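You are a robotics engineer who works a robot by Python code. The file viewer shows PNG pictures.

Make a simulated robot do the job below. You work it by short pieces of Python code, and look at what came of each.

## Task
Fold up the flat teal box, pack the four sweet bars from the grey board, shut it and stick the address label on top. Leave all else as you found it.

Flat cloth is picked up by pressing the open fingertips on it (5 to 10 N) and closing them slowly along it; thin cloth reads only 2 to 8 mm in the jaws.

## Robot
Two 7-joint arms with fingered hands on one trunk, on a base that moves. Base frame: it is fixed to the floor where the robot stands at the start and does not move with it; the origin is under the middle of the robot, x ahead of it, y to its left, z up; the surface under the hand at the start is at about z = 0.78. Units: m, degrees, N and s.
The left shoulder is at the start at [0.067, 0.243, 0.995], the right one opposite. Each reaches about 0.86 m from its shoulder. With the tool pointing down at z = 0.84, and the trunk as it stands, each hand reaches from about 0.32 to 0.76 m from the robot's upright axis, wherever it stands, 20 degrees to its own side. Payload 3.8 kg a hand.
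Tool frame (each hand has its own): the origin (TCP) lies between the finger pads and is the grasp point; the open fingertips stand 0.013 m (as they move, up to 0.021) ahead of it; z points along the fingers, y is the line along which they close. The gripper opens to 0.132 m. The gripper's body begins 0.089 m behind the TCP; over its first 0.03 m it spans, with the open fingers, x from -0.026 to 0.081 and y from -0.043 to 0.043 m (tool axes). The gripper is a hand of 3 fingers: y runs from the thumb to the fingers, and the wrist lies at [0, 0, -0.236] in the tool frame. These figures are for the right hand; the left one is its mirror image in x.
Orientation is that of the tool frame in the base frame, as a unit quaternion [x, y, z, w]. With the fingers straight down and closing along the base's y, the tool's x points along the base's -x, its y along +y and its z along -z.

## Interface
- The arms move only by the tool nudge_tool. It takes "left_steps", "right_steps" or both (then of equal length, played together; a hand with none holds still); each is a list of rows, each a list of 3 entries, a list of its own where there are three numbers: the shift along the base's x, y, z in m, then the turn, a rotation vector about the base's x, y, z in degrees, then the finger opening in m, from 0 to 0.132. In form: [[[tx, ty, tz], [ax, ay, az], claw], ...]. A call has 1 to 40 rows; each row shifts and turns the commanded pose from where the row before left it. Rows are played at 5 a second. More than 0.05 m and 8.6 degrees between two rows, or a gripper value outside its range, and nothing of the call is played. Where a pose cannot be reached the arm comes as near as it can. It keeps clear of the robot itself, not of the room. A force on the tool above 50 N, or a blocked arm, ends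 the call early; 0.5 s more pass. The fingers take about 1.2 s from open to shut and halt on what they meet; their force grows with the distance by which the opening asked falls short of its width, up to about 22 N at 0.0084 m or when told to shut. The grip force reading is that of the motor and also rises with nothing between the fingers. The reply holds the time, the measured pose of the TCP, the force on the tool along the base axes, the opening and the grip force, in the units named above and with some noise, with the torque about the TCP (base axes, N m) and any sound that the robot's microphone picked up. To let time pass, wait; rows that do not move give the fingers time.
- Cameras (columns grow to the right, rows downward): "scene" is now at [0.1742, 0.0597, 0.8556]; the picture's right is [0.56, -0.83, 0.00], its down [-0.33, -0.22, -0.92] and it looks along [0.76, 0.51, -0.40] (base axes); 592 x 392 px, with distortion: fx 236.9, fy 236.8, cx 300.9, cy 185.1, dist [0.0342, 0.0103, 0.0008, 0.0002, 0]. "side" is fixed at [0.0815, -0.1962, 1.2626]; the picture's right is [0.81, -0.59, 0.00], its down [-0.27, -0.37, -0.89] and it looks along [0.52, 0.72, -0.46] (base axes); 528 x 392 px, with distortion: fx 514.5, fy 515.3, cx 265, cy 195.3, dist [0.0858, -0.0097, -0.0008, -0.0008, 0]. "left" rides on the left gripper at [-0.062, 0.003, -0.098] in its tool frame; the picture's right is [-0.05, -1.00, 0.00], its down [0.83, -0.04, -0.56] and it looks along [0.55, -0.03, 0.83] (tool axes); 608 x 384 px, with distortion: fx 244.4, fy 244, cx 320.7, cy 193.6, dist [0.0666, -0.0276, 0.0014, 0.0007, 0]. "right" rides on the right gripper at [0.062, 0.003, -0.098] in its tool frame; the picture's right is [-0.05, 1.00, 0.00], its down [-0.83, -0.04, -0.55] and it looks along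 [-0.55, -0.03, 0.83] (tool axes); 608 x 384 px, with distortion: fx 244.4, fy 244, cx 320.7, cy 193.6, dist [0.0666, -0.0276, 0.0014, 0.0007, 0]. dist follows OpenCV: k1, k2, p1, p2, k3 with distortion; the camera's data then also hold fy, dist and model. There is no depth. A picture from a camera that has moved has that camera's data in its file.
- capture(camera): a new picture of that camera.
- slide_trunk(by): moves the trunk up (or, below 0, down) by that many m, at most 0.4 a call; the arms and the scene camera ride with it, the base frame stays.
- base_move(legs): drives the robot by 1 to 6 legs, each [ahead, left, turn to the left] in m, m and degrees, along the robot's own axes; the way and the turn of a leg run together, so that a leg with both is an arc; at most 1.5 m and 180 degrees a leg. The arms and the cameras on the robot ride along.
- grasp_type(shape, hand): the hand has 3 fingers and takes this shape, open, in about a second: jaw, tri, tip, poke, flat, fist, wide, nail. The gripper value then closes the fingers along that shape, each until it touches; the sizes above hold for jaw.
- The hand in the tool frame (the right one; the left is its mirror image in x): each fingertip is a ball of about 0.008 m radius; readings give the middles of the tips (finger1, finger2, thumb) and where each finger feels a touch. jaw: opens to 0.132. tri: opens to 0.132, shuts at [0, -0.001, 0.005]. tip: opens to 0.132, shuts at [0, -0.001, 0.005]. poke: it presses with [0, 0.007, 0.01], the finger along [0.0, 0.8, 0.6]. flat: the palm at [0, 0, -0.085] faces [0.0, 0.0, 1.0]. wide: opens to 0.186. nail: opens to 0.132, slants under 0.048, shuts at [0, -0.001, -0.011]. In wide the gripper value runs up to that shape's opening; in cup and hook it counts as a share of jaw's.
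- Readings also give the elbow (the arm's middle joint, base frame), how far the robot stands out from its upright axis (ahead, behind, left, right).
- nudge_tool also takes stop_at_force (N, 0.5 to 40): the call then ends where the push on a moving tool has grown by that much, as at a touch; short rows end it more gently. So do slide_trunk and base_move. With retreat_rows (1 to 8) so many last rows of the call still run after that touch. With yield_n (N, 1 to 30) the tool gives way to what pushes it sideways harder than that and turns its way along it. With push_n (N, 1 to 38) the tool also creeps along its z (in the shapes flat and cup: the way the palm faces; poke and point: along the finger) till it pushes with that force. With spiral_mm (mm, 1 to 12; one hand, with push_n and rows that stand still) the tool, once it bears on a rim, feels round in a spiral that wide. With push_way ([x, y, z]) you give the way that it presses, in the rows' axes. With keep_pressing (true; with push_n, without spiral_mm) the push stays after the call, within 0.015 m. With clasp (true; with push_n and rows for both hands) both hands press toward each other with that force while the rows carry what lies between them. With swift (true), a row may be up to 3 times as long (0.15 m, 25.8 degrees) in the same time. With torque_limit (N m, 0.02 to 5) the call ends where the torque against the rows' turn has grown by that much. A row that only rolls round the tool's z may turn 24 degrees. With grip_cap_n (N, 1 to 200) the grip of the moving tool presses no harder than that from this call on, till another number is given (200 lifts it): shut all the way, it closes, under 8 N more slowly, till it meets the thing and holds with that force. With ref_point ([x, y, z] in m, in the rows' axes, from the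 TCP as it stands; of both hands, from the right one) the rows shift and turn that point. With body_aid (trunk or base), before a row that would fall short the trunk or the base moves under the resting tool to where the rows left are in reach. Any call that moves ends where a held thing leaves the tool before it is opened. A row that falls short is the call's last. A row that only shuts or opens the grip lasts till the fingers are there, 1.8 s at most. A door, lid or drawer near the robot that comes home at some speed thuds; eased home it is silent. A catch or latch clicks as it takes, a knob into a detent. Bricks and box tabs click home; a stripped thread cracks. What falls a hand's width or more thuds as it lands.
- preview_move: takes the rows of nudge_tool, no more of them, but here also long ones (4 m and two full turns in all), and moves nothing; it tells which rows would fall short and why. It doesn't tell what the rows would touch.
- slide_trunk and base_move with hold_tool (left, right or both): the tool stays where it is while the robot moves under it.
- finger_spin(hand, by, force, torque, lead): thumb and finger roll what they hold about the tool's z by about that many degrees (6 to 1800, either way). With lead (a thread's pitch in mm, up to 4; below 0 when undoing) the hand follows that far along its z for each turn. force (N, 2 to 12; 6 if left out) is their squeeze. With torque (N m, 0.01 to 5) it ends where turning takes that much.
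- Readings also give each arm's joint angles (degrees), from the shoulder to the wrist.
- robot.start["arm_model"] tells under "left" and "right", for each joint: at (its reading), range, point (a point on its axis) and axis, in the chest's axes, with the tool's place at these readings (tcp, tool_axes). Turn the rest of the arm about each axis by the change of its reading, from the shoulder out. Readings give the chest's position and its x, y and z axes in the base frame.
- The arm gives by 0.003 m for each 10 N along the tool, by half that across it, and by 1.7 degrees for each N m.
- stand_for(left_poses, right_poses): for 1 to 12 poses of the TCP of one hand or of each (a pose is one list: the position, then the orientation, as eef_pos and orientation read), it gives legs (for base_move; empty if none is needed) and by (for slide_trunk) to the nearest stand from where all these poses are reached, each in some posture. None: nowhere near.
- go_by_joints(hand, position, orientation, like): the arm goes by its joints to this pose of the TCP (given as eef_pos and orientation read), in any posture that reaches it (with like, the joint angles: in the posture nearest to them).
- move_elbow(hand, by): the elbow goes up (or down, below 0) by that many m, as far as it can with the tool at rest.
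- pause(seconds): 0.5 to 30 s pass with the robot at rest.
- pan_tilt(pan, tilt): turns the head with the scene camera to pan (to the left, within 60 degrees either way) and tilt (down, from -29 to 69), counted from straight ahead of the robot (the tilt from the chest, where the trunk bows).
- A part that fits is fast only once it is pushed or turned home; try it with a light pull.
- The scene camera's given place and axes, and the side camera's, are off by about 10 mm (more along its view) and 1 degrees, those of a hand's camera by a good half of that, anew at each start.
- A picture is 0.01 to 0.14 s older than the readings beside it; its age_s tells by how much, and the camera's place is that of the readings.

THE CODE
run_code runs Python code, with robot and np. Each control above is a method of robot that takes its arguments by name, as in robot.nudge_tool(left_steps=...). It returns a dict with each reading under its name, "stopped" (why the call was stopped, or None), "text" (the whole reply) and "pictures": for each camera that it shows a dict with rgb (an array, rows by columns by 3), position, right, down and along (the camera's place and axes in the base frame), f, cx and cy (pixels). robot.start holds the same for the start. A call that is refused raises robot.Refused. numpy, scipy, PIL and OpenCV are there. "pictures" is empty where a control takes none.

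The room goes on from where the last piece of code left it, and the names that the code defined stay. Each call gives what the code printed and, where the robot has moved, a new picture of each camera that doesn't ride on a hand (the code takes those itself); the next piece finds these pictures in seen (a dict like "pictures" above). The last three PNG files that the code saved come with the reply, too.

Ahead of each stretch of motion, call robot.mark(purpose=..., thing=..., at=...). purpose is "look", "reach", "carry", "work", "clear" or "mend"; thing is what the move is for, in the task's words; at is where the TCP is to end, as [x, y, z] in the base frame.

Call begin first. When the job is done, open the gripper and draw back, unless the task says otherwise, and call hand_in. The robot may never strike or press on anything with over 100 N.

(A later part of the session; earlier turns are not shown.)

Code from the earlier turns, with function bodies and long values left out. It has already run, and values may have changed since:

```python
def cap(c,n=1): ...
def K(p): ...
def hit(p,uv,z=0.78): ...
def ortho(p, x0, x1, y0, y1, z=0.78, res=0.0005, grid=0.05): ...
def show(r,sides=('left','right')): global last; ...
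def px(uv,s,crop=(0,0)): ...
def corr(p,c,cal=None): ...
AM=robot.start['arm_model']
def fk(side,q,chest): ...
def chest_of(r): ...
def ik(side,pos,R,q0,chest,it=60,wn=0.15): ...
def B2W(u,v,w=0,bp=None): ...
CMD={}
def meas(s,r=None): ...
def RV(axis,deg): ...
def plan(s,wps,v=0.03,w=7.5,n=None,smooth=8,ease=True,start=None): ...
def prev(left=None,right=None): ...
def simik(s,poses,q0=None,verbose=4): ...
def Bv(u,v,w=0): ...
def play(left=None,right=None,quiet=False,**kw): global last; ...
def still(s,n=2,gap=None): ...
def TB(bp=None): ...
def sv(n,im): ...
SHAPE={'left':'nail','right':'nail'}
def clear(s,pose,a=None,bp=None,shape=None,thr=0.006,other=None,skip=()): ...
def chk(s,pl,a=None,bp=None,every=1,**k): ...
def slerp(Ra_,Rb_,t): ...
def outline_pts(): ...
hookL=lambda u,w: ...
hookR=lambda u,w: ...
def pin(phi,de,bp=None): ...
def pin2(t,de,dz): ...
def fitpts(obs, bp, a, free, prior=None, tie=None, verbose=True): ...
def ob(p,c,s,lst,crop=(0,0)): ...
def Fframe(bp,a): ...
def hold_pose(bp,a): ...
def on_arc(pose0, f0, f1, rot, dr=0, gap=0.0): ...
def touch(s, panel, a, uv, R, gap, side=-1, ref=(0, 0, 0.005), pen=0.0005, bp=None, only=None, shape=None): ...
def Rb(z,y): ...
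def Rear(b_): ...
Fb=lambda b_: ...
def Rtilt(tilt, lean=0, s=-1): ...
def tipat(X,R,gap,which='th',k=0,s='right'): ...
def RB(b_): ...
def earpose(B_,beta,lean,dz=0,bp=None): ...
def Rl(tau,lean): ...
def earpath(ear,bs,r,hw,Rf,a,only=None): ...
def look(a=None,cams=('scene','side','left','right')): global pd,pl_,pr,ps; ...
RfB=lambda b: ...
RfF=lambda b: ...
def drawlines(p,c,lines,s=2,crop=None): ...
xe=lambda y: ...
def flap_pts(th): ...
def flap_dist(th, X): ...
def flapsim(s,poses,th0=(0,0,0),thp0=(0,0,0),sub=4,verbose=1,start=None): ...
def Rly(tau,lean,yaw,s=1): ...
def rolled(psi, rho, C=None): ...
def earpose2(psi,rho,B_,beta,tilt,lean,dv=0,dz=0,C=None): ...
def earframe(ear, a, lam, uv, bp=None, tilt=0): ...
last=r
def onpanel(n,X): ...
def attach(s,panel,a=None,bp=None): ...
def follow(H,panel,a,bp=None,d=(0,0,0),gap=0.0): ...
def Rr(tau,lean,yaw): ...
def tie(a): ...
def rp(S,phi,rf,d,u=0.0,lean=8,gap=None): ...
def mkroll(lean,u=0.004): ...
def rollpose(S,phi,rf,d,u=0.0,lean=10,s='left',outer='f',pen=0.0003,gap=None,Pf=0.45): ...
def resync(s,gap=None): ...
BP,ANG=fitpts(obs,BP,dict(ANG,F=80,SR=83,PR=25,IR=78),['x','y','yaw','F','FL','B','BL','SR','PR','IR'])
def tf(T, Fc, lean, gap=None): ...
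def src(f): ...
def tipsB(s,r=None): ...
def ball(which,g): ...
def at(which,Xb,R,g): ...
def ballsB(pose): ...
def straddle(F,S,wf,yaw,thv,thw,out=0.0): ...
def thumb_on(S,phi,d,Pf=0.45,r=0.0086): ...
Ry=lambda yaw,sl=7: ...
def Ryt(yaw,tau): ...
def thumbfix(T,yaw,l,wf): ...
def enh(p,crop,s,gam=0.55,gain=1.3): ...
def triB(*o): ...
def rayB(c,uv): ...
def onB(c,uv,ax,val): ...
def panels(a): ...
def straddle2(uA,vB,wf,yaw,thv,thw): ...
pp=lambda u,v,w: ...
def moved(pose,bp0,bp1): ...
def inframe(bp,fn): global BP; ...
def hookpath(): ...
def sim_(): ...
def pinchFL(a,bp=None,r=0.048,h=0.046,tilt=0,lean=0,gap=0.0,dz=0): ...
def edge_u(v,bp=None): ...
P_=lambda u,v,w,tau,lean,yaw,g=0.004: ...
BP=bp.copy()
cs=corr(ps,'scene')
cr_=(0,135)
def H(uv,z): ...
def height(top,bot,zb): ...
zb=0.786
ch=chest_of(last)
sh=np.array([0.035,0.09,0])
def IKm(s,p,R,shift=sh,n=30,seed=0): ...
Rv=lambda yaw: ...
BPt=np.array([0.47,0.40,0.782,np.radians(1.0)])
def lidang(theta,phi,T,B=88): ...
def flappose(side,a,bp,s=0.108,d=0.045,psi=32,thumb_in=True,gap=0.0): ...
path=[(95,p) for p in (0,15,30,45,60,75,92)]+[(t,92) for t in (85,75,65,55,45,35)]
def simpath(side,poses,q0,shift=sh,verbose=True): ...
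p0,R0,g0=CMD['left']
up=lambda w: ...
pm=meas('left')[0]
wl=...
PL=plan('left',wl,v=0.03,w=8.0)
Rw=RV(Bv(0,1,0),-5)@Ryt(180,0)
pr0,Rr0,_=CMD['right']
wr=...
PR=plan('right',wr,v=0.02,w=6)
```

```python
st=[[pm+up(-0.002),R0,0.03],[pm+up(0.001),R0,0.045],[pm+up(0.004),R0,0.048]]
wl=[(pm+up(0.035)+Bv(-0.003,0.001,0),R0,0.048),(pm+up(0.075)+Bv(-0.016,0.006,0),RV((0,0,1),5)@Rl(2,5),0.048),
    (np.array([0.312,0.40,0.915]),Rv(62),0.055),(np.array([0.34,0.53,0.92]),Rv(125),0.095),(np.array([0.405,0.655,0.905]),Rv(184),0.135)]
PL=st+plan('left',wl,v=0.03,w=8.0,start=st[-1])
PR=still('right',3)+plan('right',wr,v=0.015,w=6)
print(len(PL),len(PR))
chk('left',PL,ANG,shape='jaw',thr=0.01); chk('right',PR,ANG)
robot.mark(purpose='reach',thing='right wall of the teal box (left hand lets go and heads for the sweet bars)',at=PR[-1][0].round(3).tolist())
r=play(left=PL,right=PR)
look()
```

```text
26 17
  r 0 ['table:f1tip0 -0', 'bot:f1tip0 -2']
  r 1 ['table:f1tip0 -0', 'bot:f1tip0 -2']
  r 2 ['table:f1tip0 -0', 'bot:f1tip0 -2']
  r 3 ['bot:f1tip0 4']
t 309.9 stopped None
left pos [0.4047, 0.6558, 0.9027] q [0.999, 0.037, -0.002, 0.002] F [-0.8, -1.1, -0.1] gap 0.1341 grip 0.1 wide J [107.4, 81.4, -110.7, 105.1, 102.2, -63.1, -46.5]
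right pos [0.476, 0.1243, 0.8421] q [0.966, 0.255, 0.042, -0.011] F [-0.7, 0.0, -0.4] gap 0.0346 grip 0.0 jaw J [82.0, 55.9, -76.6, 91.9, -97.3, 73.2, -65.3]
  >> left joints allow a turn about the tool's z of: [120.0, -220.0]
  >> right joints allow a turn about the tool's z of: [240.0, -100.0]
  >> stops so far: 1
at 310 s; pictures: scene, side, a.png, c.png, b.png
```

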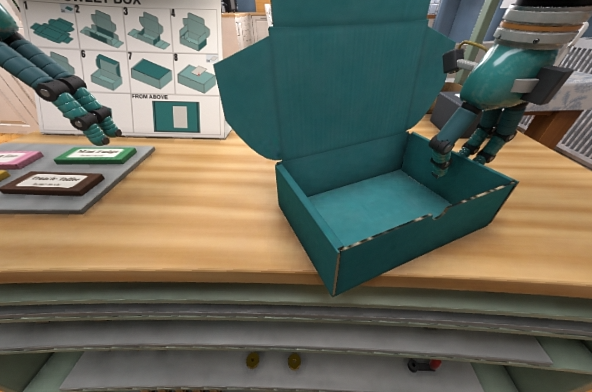

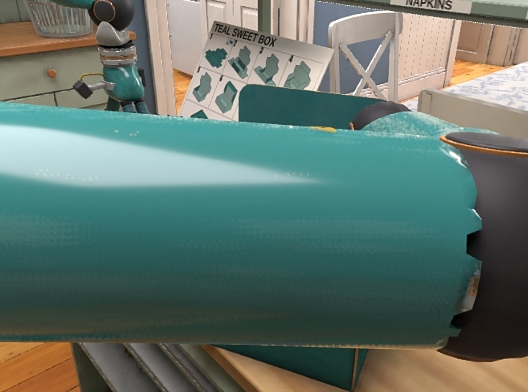

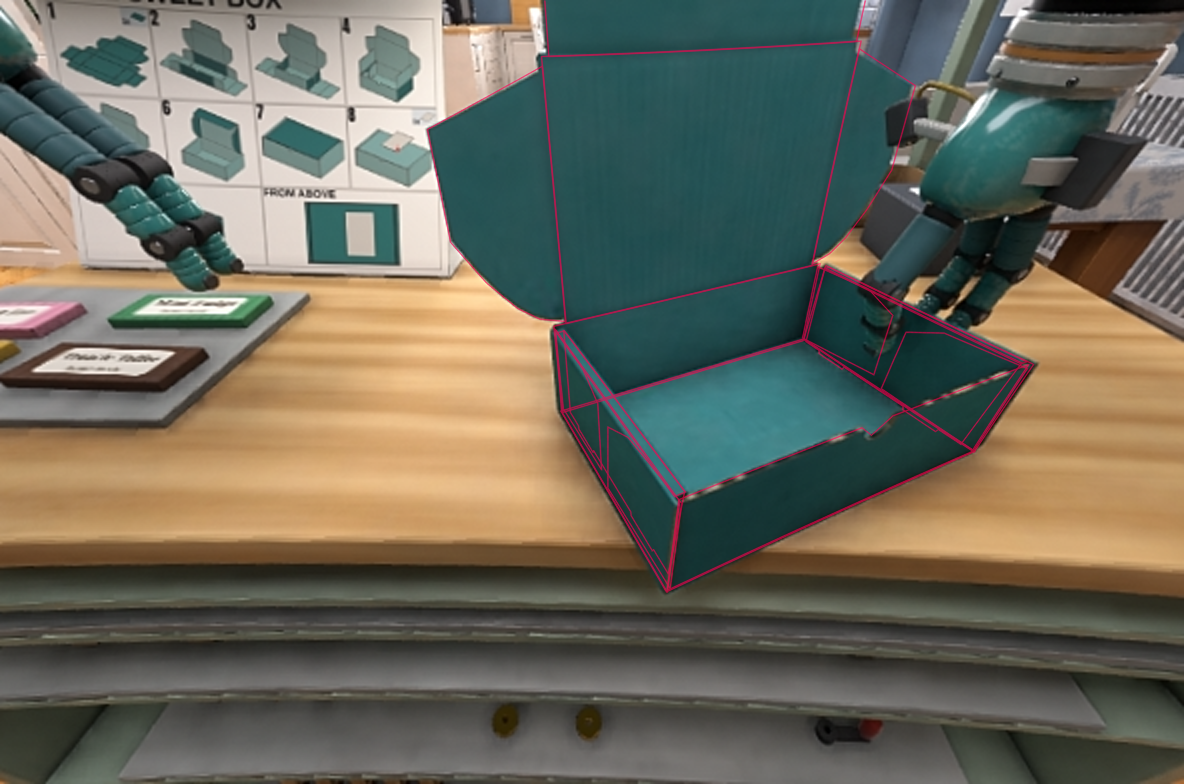

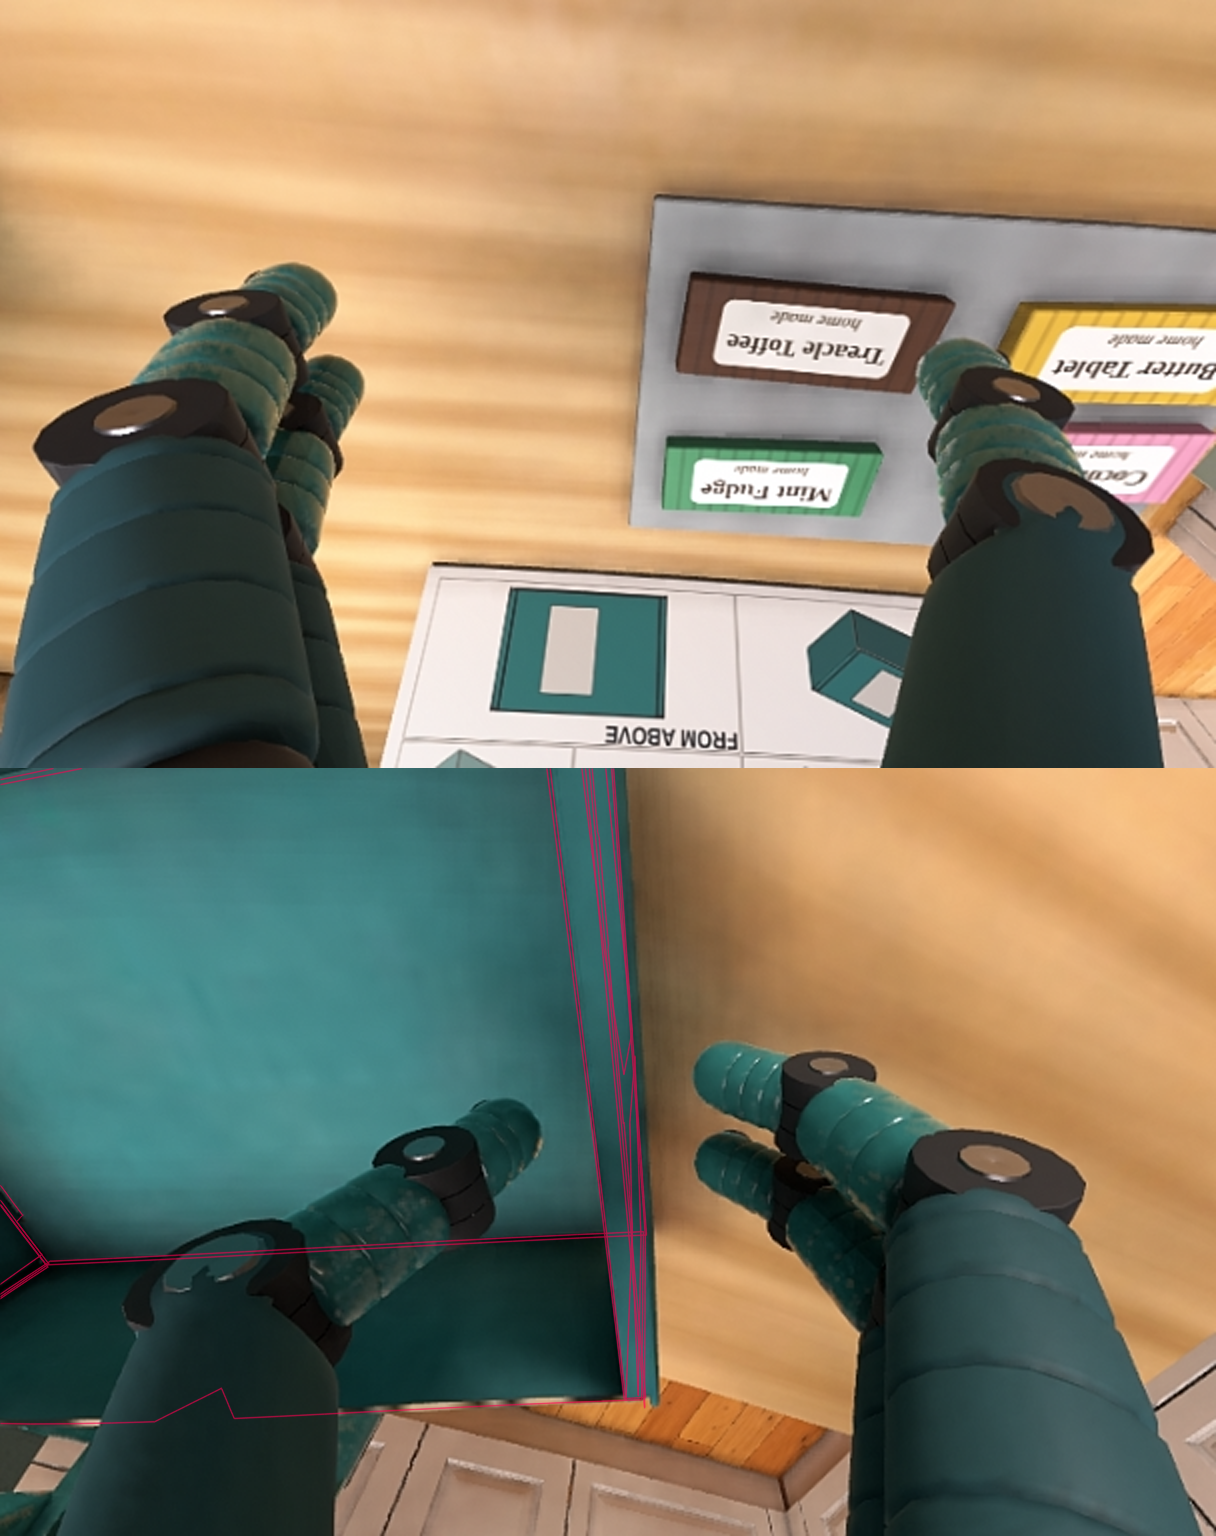

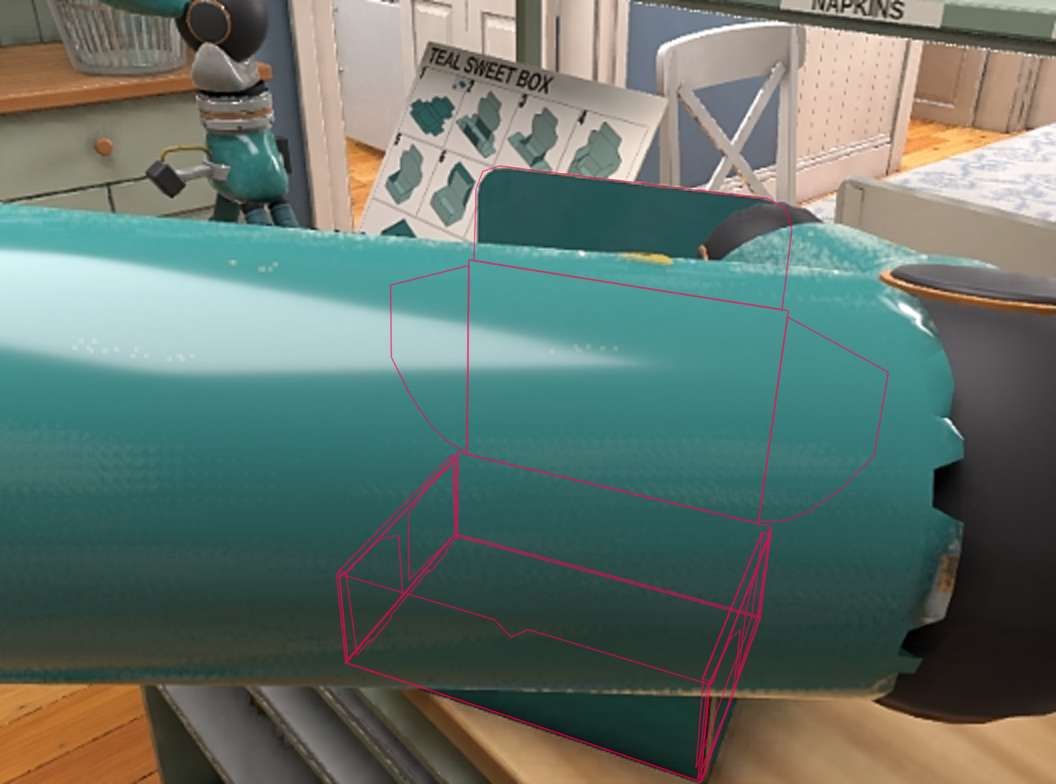

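```python
pL1=cap('left',8); cL1=corr(pL1,'left'); pS1=cap('scene',8); cS1=corr(pS1,'scene')
sv('a.png',enh(pL1,(310,90,608,280),5,1.0,1.12))
sv('b.png',ortho(cL1,0.37,0.62,0.64,1.02,z=0.796,res=0.0003,grid=0.02))
sv('c.png',enh(pL1,(220,275,380,384),8,1.0,1.12))
```

```text
at 310 s; pictures: a.png, b.png, c.png
```

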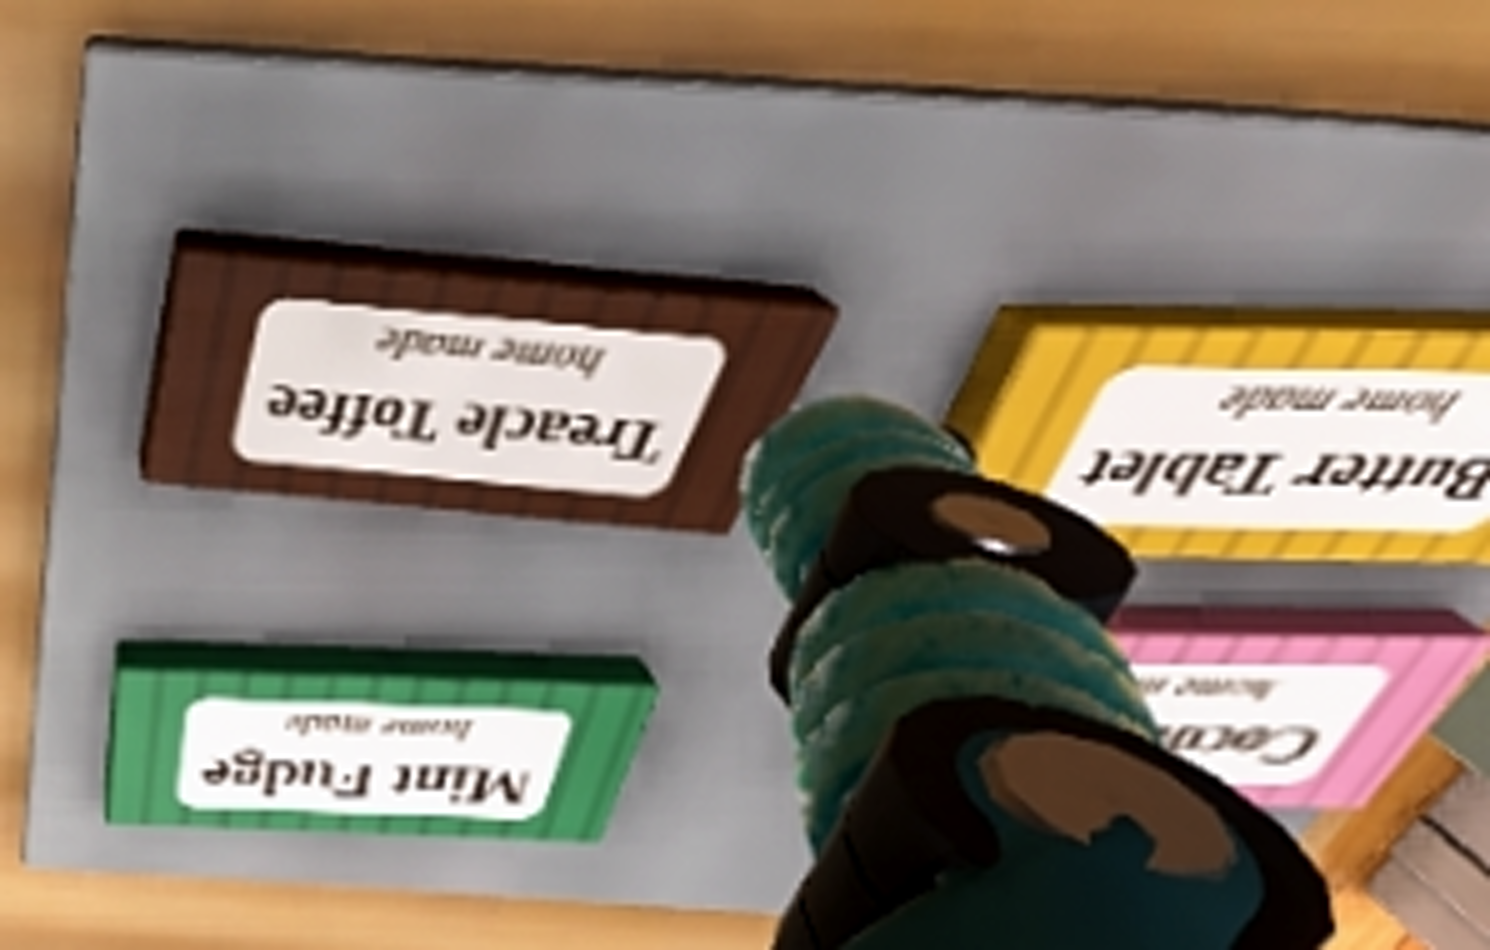

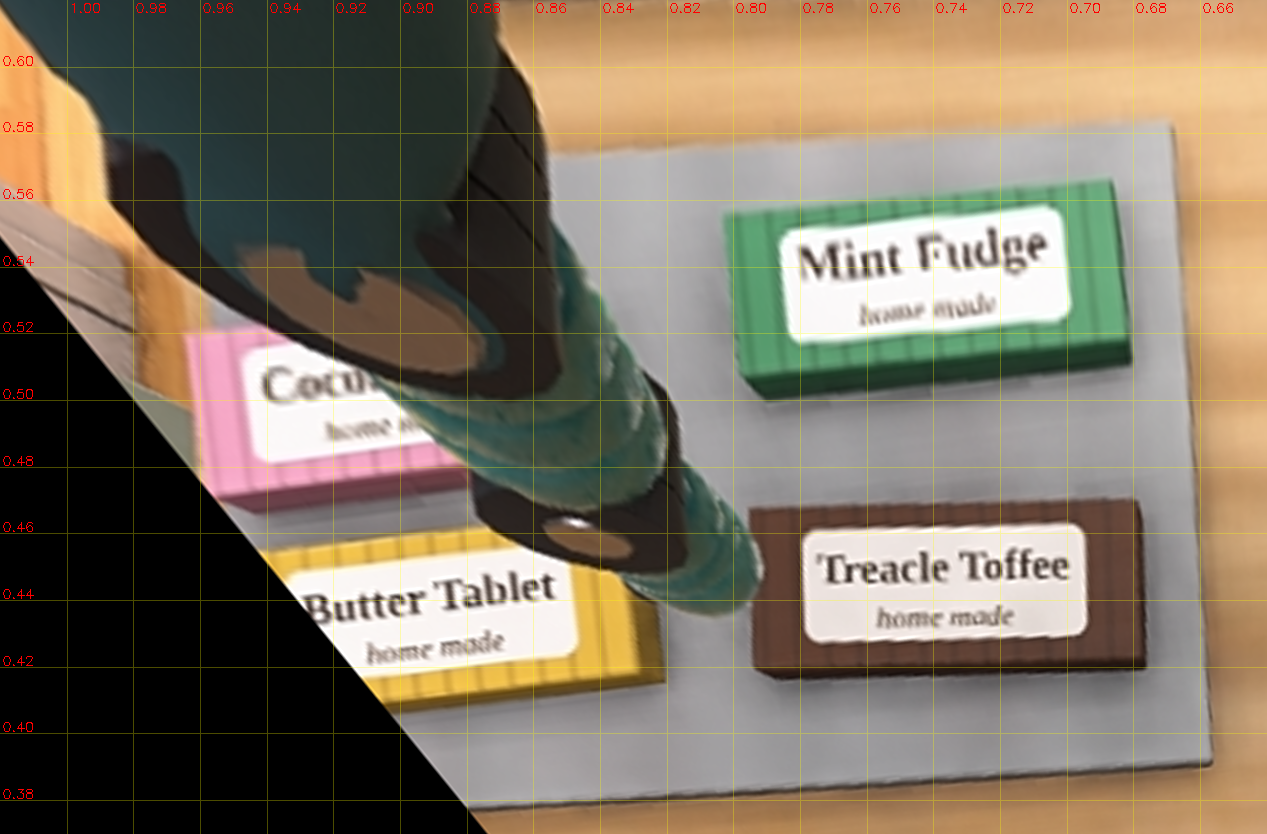

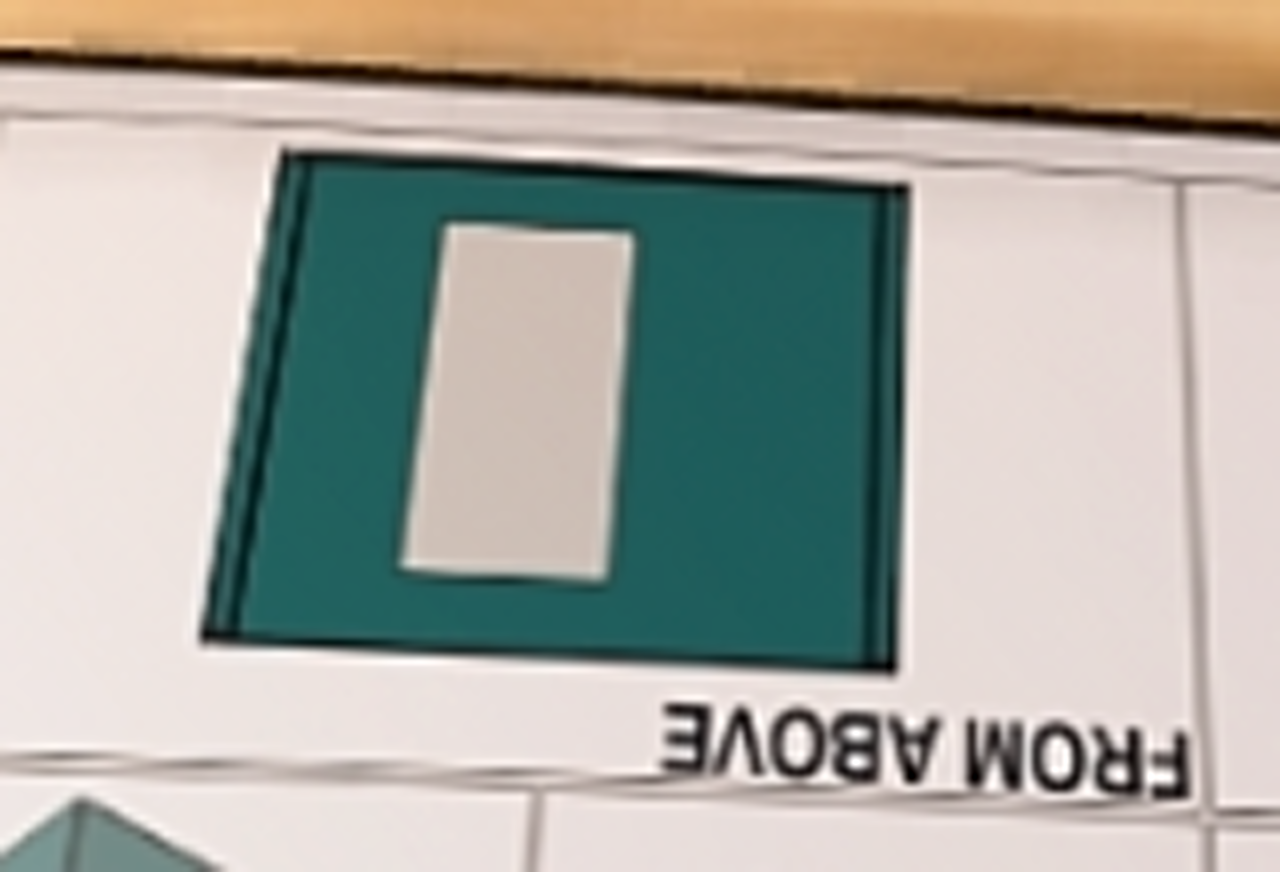

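```python
BPt=np.array([0.455,0.40,0.782,np.radians(1.0)])
pin=[B2W(-0.005,-0.1212,0.060),Rw,0.0]
robot.mark(purpose='reach',thing='right wall of the teal box',at=pin[0].round(3).tolist())
r=play(right=[[pin[0],Rw,0.015],pin,pin,pin],grip_cap_n=12)
print(tipsB('right').round(4))
if r['right_grasp_force']>6 and 0.002<r['right_finger_gap']<0.012:
    g=[pin[0]+np.array([0,0,0.0008]),Rw,0.0]
    ws=[moved(g,BP,BP+(BPt-BP)*np.array([min(1,t*1.6),t,0,min(1,t*1.25)])) for t in (0.2,0.4,0.6,0.8,1.0)]
    PR=plan('right',ws,v=0.016,w=3.2)
    print(len(PR)); prev(right=PR)
    robot.mark(purpose='carry',thing='teal box',at=PR[-1][0].round(3).tolist())
    r=play(right=PR)
    BP=BPt.copy()
look()
```

```text
t 312.1 stopped None
right pos [0.4765, 0.1234, 0.8417] q [0.966, 0.255, 0.042, -0.011] F [0.3, 0.2, -0.6] gap 0.0054 grip 11.6 jaw J [81.9, 56.0, -76.6, 91.9, -97.3, 73.1, -65.4]
  >> left_mean force: [-0.1, -0.04, 0.03]
  >> right_mean force: [0.18, -0.05, 0.02]
  >> right_touch: [[0.0107, 0.0056, 0.0048], [-0.012, 0.0042, 0.0048], [-0.0001, -0.0045, 0.004]]
  >> right joints allow a turn about the tool's z of: [240.0, -100.0]
  >> stops so far: 1
[[ 0.0073 -0.1322  0.0561]
 [-0.0162 -0.1319  0.0537]
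 [-0.0038 -0.1098  0.056 ]]
13
PREVIEW: every row is in reach
right fingertips at the last pose, as now bent (base frame): [[0.465, 0.268, 0.839], [0.441, 0.268, 0.837], [0.453, 0.29, 0.839]]
t 315.2 stopped None
right pos [0.4521, 0.2787, 0.8418] q [0.999, 0.008, 0.043, 0.0] F [-0.7, 0.0, 0.0] gap 0.0053 grip 12.1 jaw J [87.3, 34.3, -78.0, 86.8, -102.8, 79.3, -19.2]
  >> right_touch: [[0.0108, 0.0047, 0.0046], [-0.0119, 0.0069, 0.0047], [0.0005, -0.0044, 0.0037]]
  >> right joints allow a turn about the tool's z of: [210.0, -150.0]
  >> stops so far: 1
at 315 s; pictures: scene, side, a.png, c.png, b.png
```

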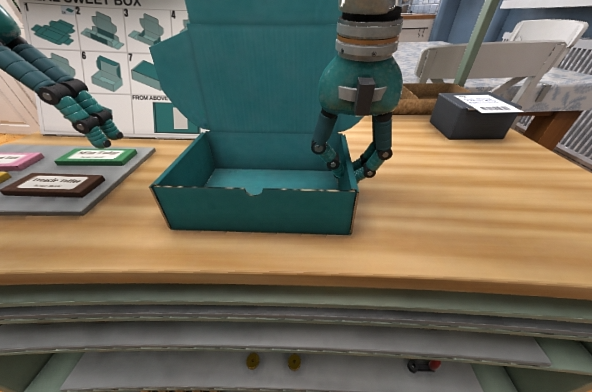

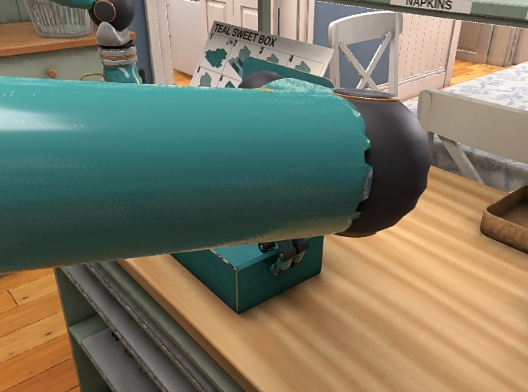

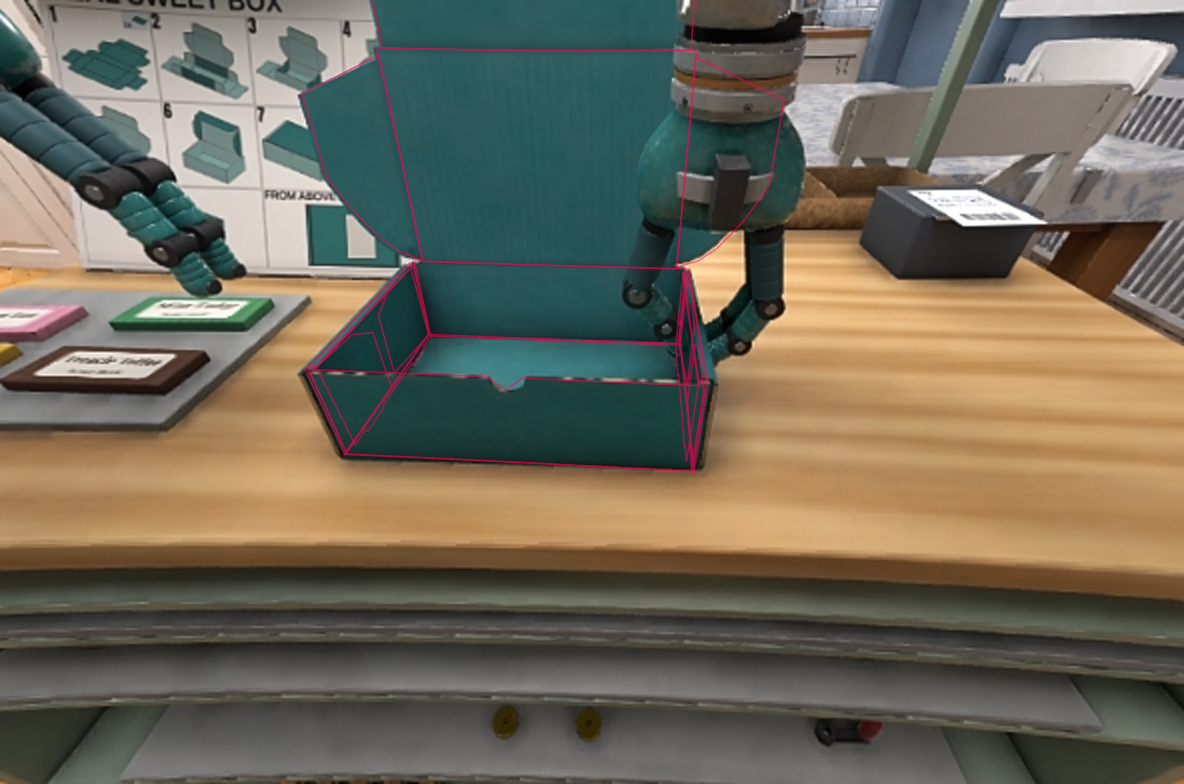

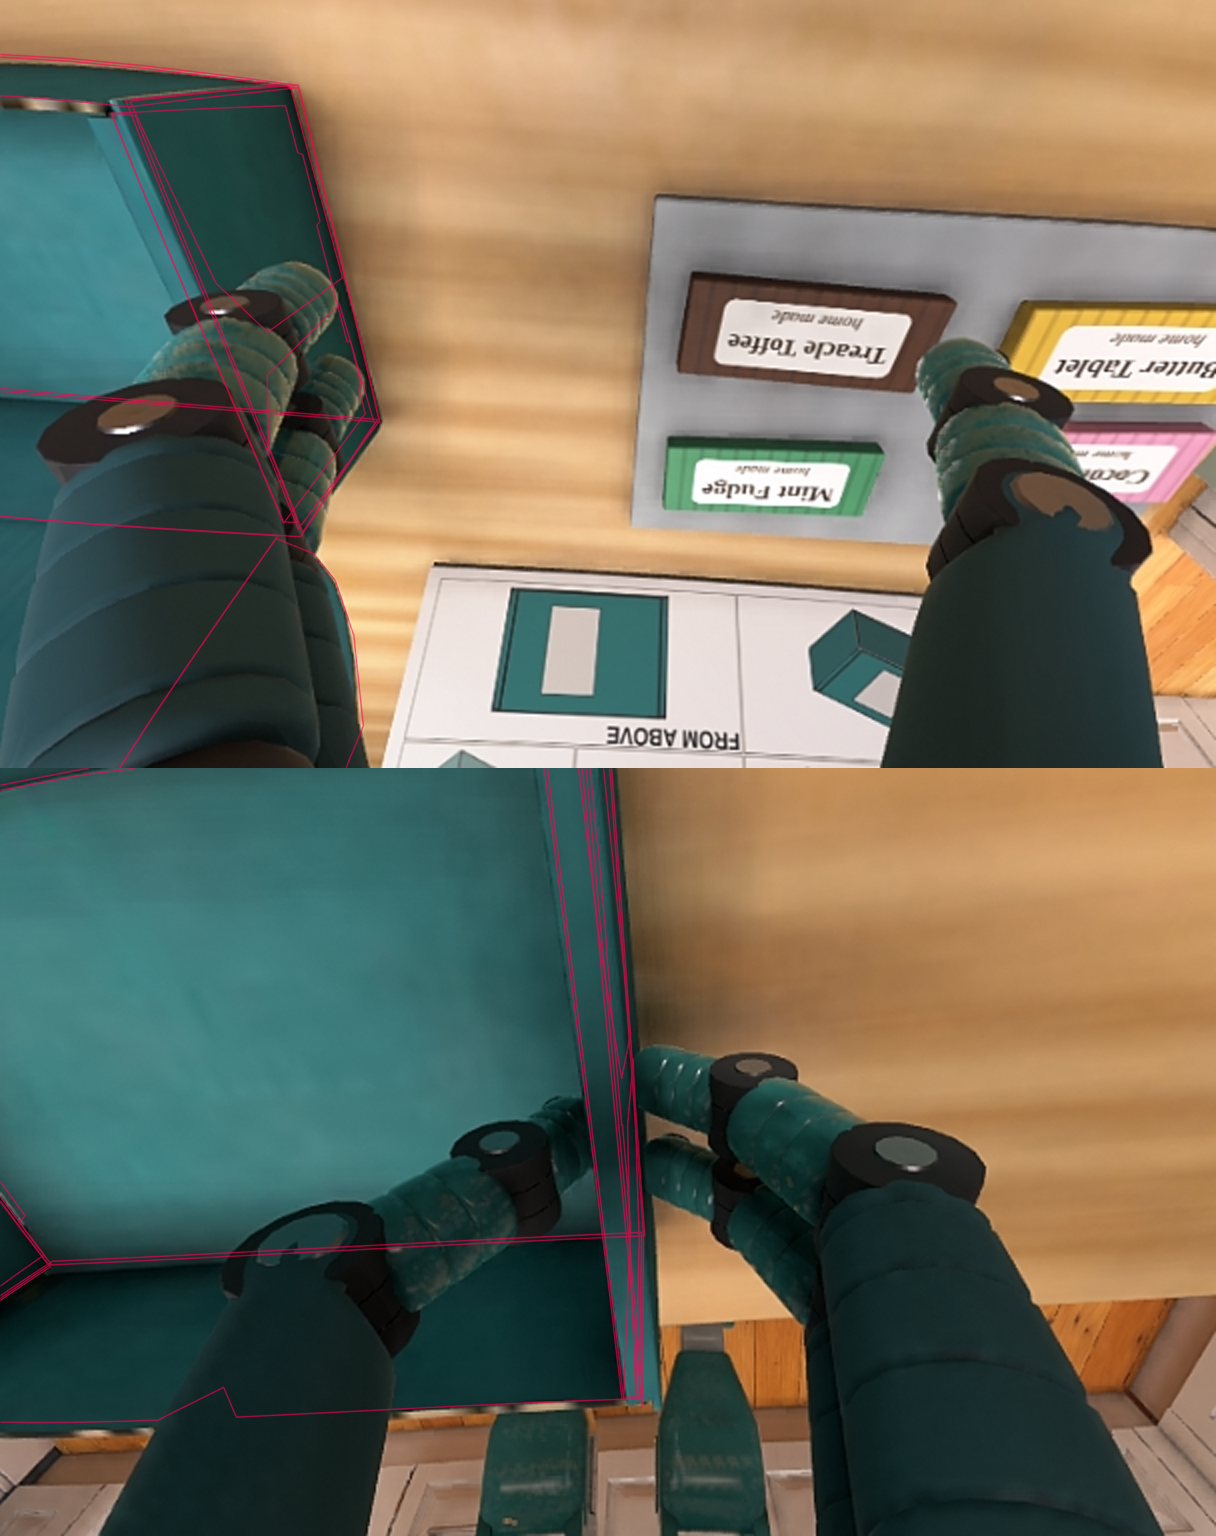

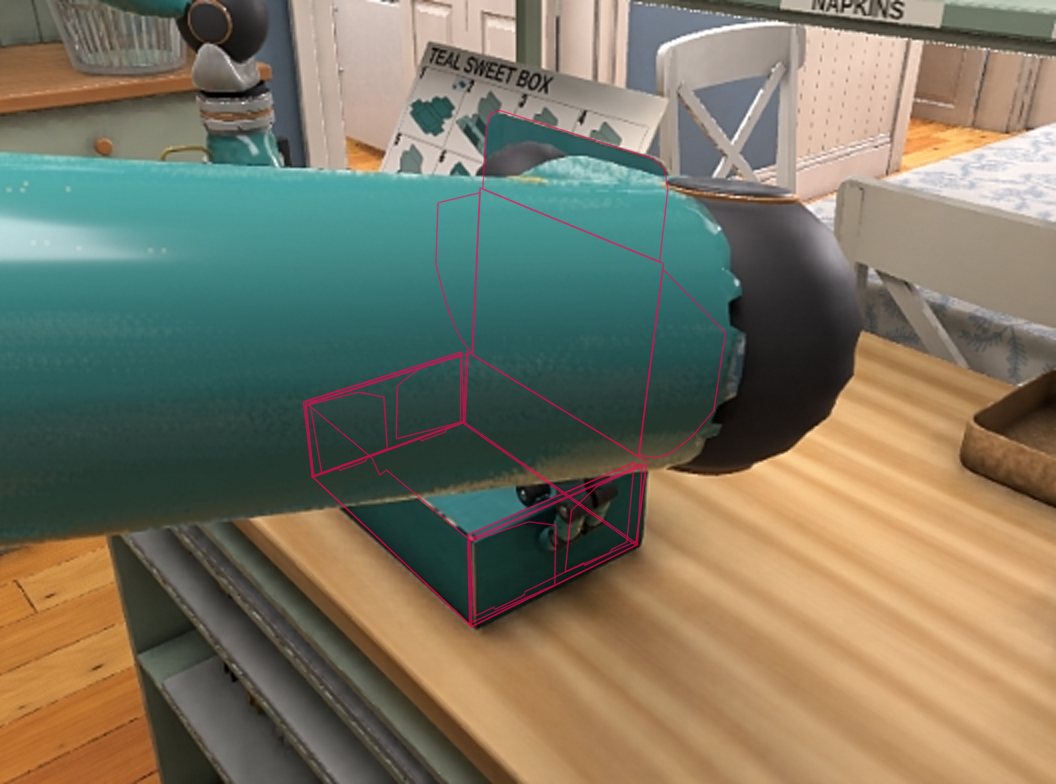

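```python
def lidang(theta,phi,T,B=86): return {**ANG,'B':B,'Lid':180-theta-B,'DL':phi,'DR':phi,'T':T}
def face(n,uv,a,bp,inner):
    M=TB(bp)@panels(a)[0][n]; Rm=M[:3,:3]
    return Rm@np.array([uv[0],uv[1],0 if inner else -0.002])+M[:3,3], Rm[:,2]*(1 if inner else -1)
def two(cA,cP,wd,roleA,offA=0,offP=0,rb=0.0076):
    # cA,cP: (point, normal); wd: wished direction from tips to wrist
    x=np.zeros(3)
    for it in range(6):
        A=cA[0]+cA[1]*(rb+offA+(0.0117*abs(x@cA[1]) if roleA=='f' else 0)); P_=cP[0]+cP[1]*(rb+offP+(0.0117*abs(x@cP[1]) if roleA!='f' else 0))
        y=(P_-A) if roleA=='th' else (A-P_); L=np.linalg.norm(y); y=y/L
        z=-(wd-(wd@y)*y); z/=np.linalg.norm(z); x=np.cross(y,z)
    R=np.column_stack([x,y,z]); return [(A+P_)/2-z*0.0045,R,L-0.0166]
def lidvec(a,bp,s,d,v):
    Rm=(TB(bp)@panels(a)[0]['Lid'])[:3,:3]; return Rm@np.array([s,v,d])
def p3(side,theta,phi,T=0,bp=None,offA=0,offP=0,sA=0.168,VA=0.098,sP=0.103,dP=0.047,wd=None,B=86):
    bp=BP if bp is None else bp; sg=1 if side=='left' else -1; a=lidang(theta,phi,T,B)
    cA=face('T',(0.1535+sA,sg*VA),a,bp,True); cP=face('DL' if sg>0 else 'DR',(0.1535+sP,sg*(0.112+dP)),a,bp,False)
    if wd is None:
        t=min(1,phi/92); wd=(0.66-0.24*t,0.18+0.02*t,0.72+0.17*t)
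    return two(cA,cP,lidvec(a,bp,wd[0],wd[1],sg*wd[2]),'f' if side=='left' else 'th',offA,offP)
path=[(94,p) for p in (0,15,30,45,60,75,92)]+[(t,92) for t in (85,75,65,55,45)]
for side,q0 in (('left',[100,75,-100,80,100,-70,-50]),('right',last['right_joint angles'])):
    P=[p3(side,t,p) for t,p in path]
    q=np.array(q0,float)
    for (t,p),po in zip(path,P):
        q,ep,er,pts=ik(side,po[0]-sh,po[1],q,ch,it=30,wn=0.05)
        print(side[0],t,p,po[0].round(3),round(po[2],3),q.round(0),round(ep,3),'elb',(pts[3]+sh).round(2),'wr',(pts[5]+sh).round(2),clear(side,po,lidang(t,p,0),BP,shape='jaw',thr=0.002))
```

```text
l 94 0 [0.54  0.533 0.994] 0.077 [ 84.  68. -73.  89. 134. -49. -81.] 0.0 elb [0.26 0.87 1.19] wr [0.51 0.71 1.15] ['T:f2tip0 -1', 'DL:thmid0 -6']
l 94 15 [0.534 0.534 0.994] 0.074 [ 83.  70. -72.  92. 130. -48. -69.] 0.0 elb [0.25 0.88 1.19] wr [0.5  0.71 1.15] ['T:f2tip0 -1', 'DL:thmid0 -2']
l 94 30 [0.528 0.532 0.995] 0.071 [ 82.  70. -71.  94. 128. -47. -60.] 0.0 elb [0.25 0.88 1.19] wr [0.49 0.7  1.15] ['T:f2tip0 -1', 'DL:thtip0 -2']
l 94 45 [0.522 0.529 0.995] 0.068 [ 79.  70. -68.  95. 128. -48. -52.] 0.0 elb [0.25 0.88 1.18] wr [0.49 0.71 1.15] ['T:f2tip0 -1', 'DL:thtip0 -2']
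l 94 60 [0.518 0.525 0.995] 0.064 [ 75.  70. -64.  95. 130. -47. -47.] 0.0 elb [0.24 0.89 1.16] wr [0.48 0.71 1.14] ['T:f2tip0 -1', 'DL:thtip0 -2']
l 94 75 [0.515 0.52  0.995] 0.061 [ 69.  69. -58.  96. 132. -46. -43.] 0.0 elb [0.23 0.89 1.14] wr [0.48 0.72 1.12] ['T:f2tip0 -1', 'DL:thtip0 -2']
l 94 92 [0.513 0.514 0.995] 0.057 [ 59.  67. -49.  97. 134. -42. -42.] 0.0 elb [0.22 0.89 1.1 ] wr [0.46 0.73 1.09] ['T:f2tip0 -1', 'DL:thtip0 -2']
l 85 92 [0.491 0.513 0.989] 0.057 [ 51.  68. -43. 105. 128. -36. -47.] 0.0 elb [0.19 0.91 1.09] wr [0.43 0.72 1.07] ['T:f2tip0 -1', 'DL:thtip0 -2']
l 75 92 [0.469 0.513 0.979] 0.057 [ 41.  68. -37. 112. 122. -30. -54.] 0.0 elb [0.16 0.92 1.06] wr [0.39 0.72 1.05] ['T:f2tip0 -1', 'DL:thtip0 -2']
l 65 92 [0.448 0.512 0.965] 0.057 [ 32.  65. -32. 116. 118. -26. -63.] 0.0 elb [0.13 0.92 1.04] wr [0.36 0.72 1.03] ['T:f2tip0 -1', 'DL:thtip0 -2']
l 55 92 [0.431 0.512 0.948] 0.057 [ 22.  59. -26. 118. 115. -26. -76.] 0.0 elb [0.1  0.91 1.  ] wr [0.33 0.72 0.99] ['T:f2tip0 -1', 'DL:thtip0 -2']
l 45 92 [0.416 0.512 0.928] 0.057 [ 14.  50. -20. 117. 114. -29. -93.] 0.0 elb [0.06 0.88 0.95] wr [0.31 0.72 0.96] ['T:f2tip0 -1', 'DL:thtip0 -2']
r 94 0 [0.556 0.27  0.993] 0.077 [ 71.  61. -50.  82. -60.  63. -77.] 0.0 elb [ 0.27 -0.05  1.13] wr [0.53 0.09 1.15] ['T:thtip0 -2', 'DR:f2mid0 -6']
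r 94 15 [0.549 0.268 0.994] 0.076 [ 72.  63. -53.  86. -62.  60. -66.] 0.0 elb [ 0.26 -0.06  1.14] wr [0.52 0.1  1.15] ['T:thtip0 -2', 'DR:f2mid0 -2']
r 94 30 [0.543 0.268 0.994] 0.075 [ 74.  65. -55.  88. -63.  60. -56.] 0.0 elb [ 0.26 -0.06  1.15] wr [0.51 0.1  1.16] ['T:thtip0 -2', 'DR:f2tip0 -1']
r 94 45 [0.536 0.27  0.995] 0.073 [ 74.  65. -56.  89. -61.  60. -48.] 0.0 elb [ 0.26 -0.06  1.15] wr [0.51 0.1  1.16] ['T:thtip0 -2', 'DR:f2tip0 -1']
r 94 60 [0.53  0.274 0.995] 0.07 [ 73.  65. -56.  88. -57.  59. -42.] 0.0 elb [ 0.26 -0.06  1.15] wr [0.51 0.1  1.15] ['T:thtip0 -2', 'DR:f2tip0 -1']
r 94 75 [0.525 0.279 0.995] 0.067 [ 70.  65. -54.  89. -52.  56. -38.] 0.0 elb [ 0.25 -0.07  1.14] wr [0.5  0.09 1.13] ['T:thtip0 -2', 'DR:f2tip0 -1']
r 94 92 [0.522 0.287 0.994] 0.063 [ 63.  66. -51.  91. -46.  50. -37.] 0.0 elb [ 0.23 -0.08  1.11] wr [0.49 0.08 1.1 ] ['T:thtip0 -2', 'DR:f2tip0 -1']
r 85 92 [0.5   0.286 0.99 ] 0.063 [ 57.  69. -48. 100. -48.  41. -43.] 0.0 elb [ 0.21 -0.09  1.11] wr [0.45 0.08 1.09] ['T:thtip0 -2', 'DR:f2tip0 -1']
r 75 92 [0.478 0.286 0.981] 0.063 [ 50.  72. -45. 109. -50.  33. -52.] 0.0 elb [ 0.18 -0.11  1.1 ] wr [0.41 0.08 1.07] ['T:thtip0 -2', 'DR:f2tip0 -1']
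r 65 92 [0.457 0.286 0.968] 0.063 [ 41.  72. -41. 114. -52.  26. -62.] 0.0 elb [ 0.15 -0.12  1.08] wr [0.38 0.08 1.04] ['T:thtip0 -2', 'DR:f2tip0 -1']
r 55 92 [0.439 0.285 0.951] 0.063 [ 30.  69. -35. 117. -54.  21. -76.] 0.0 elb [ 0.12 -0.12  1.05] wr [0.35 0.08 1.01] ['T:thtip0 -2', 'DR:f2tip0 -1']
r 45 92 [0.424 0.285 0.932] 0.063 [ 20.  62. -28. 118. -55.  22. -91.] 0.0 elb [ 0.09 -0.11  1.01] wr [0.32 0.08 0.98] ['T:thtip0 -2', 'DR:f2tip0 -1']
at 315 s; pictures: none, as the robot has not moved
```

```python
p0,R0,_=CMD['right']
st0=p3('right',94,0,offA=0.012,offP=0.014)
wait=[st0[0]+np.array([-0.005,-0.105,0])-sh,st0[1],st0[2]]
st=[[p0,R0,0.02],[p0+up(0.003),R0,0.036]]
wr=[(p0+up(0.045),R0,0.038),(p0+np.array([0.0,-0.06,0.085]),slerp(R0,wait[1],0.25),0.05),wait]
PR=st+plan('right',wr,v=0.03,w=6,start=st[-1])
chk('right',PR,ANG); prev(right=PR)
robot.mark(purpose='clear',thing='teal box',at=wait[0].round(3).tolist())
r=play(right=PR)
robot.mark(purpose='reach',thing='sweet bars on the grey board',at=[0.44,0.745,0.905])
r=robot.grasp_type(shape='jaw',hand='left'); SHAPE['left']='jaw'; show(r,('left',))
r=robot.base_move(legs=[[0.035,0.088,0.0]]); show(r)
print({k:last[k] for k in last if k.startswith(('chest','stands','robot','trunk','head'))})
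resync('left',0.132); resync('right',wait[2]); print(CMD['left'][0],CMD['right'][0])
look()
```

```text
r 0 ['IR:thtip0 3']
PREVIEW: every row is in reach
right fingertips at the last pose, as now bent (base frame): [[0.533, 0.075, 0.987], [0.512, 0.069, 0.977], [0.512, 0.084, 0.998]]
t 319.3 stopped None
right pos [0.5162, 0.0741, 0.9921] q [0.876, 0.205, 0.144, -0.413] F [0.1, 0.2, 0.7] gap 0.0856 grip 0.1 jaw J [64.8, 65.6, -42.8, 71.3, -53.1, 75.4, -104.7]
  >> right joints allow a turn about the tool's z of: [320.0, -70.0]
  >> stops so far: 1
t 320.2 stopped None
left pos [0.4049, 0.6555, 0.9025] q [0.999, 0.037, -0.002, 0.002] F [0.8, -0.4, 0.7] gap 0.1318 grip 0.1 jaw J [106.7, 80.8, -110.9, 104.6, 102.3, -62.8, -46.7]
  >> stops so far: 1
t 321.9 stopped None
left pos [0.4397, 0.7426, 0.9035] q [0.999, 0.037, -0.002, 0.002] F [0.2, 1.6, -0.3] gap 0.1314 grip 0.1 jaw J [106.7, 80.7, -110.8, 104.6, 102.3, -62.8, -46.8]
right pos [0.5507, 0.1617, 0.9922] q [0.878, 0.202, 0.143, -0.41] F [0.5, 0.2, -0.5] gap 0.0856 grip 0.2 jaw J [64.8, 65.7, -42.8, 71.4, -53.2, 75.3, -104.6]
  >> stops so far: 1
{'trunk travel left (down, up)': [-0.465, 0.016], 'robot x, y, heading': [-0.0118, 0.4027, 0.1], 'stands out': [0.634, 0.28, 0.568, 0.55], 'chest position': [-0.0132, 0.402, 1.1711], 'chest axes': [[0.9798, 0.0019, -0.1997], [-0.002, 1.0, -0.0005], [0.1997, 0.0009, 0.9799]], 'head pan, tilt': [4.9, 37.9]}
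[0.4396 0.7421 0.903 ] [0.5519 0.161  0.9929]
at 322 s; pictures: scene, side, a.png, c.png, b.png
```

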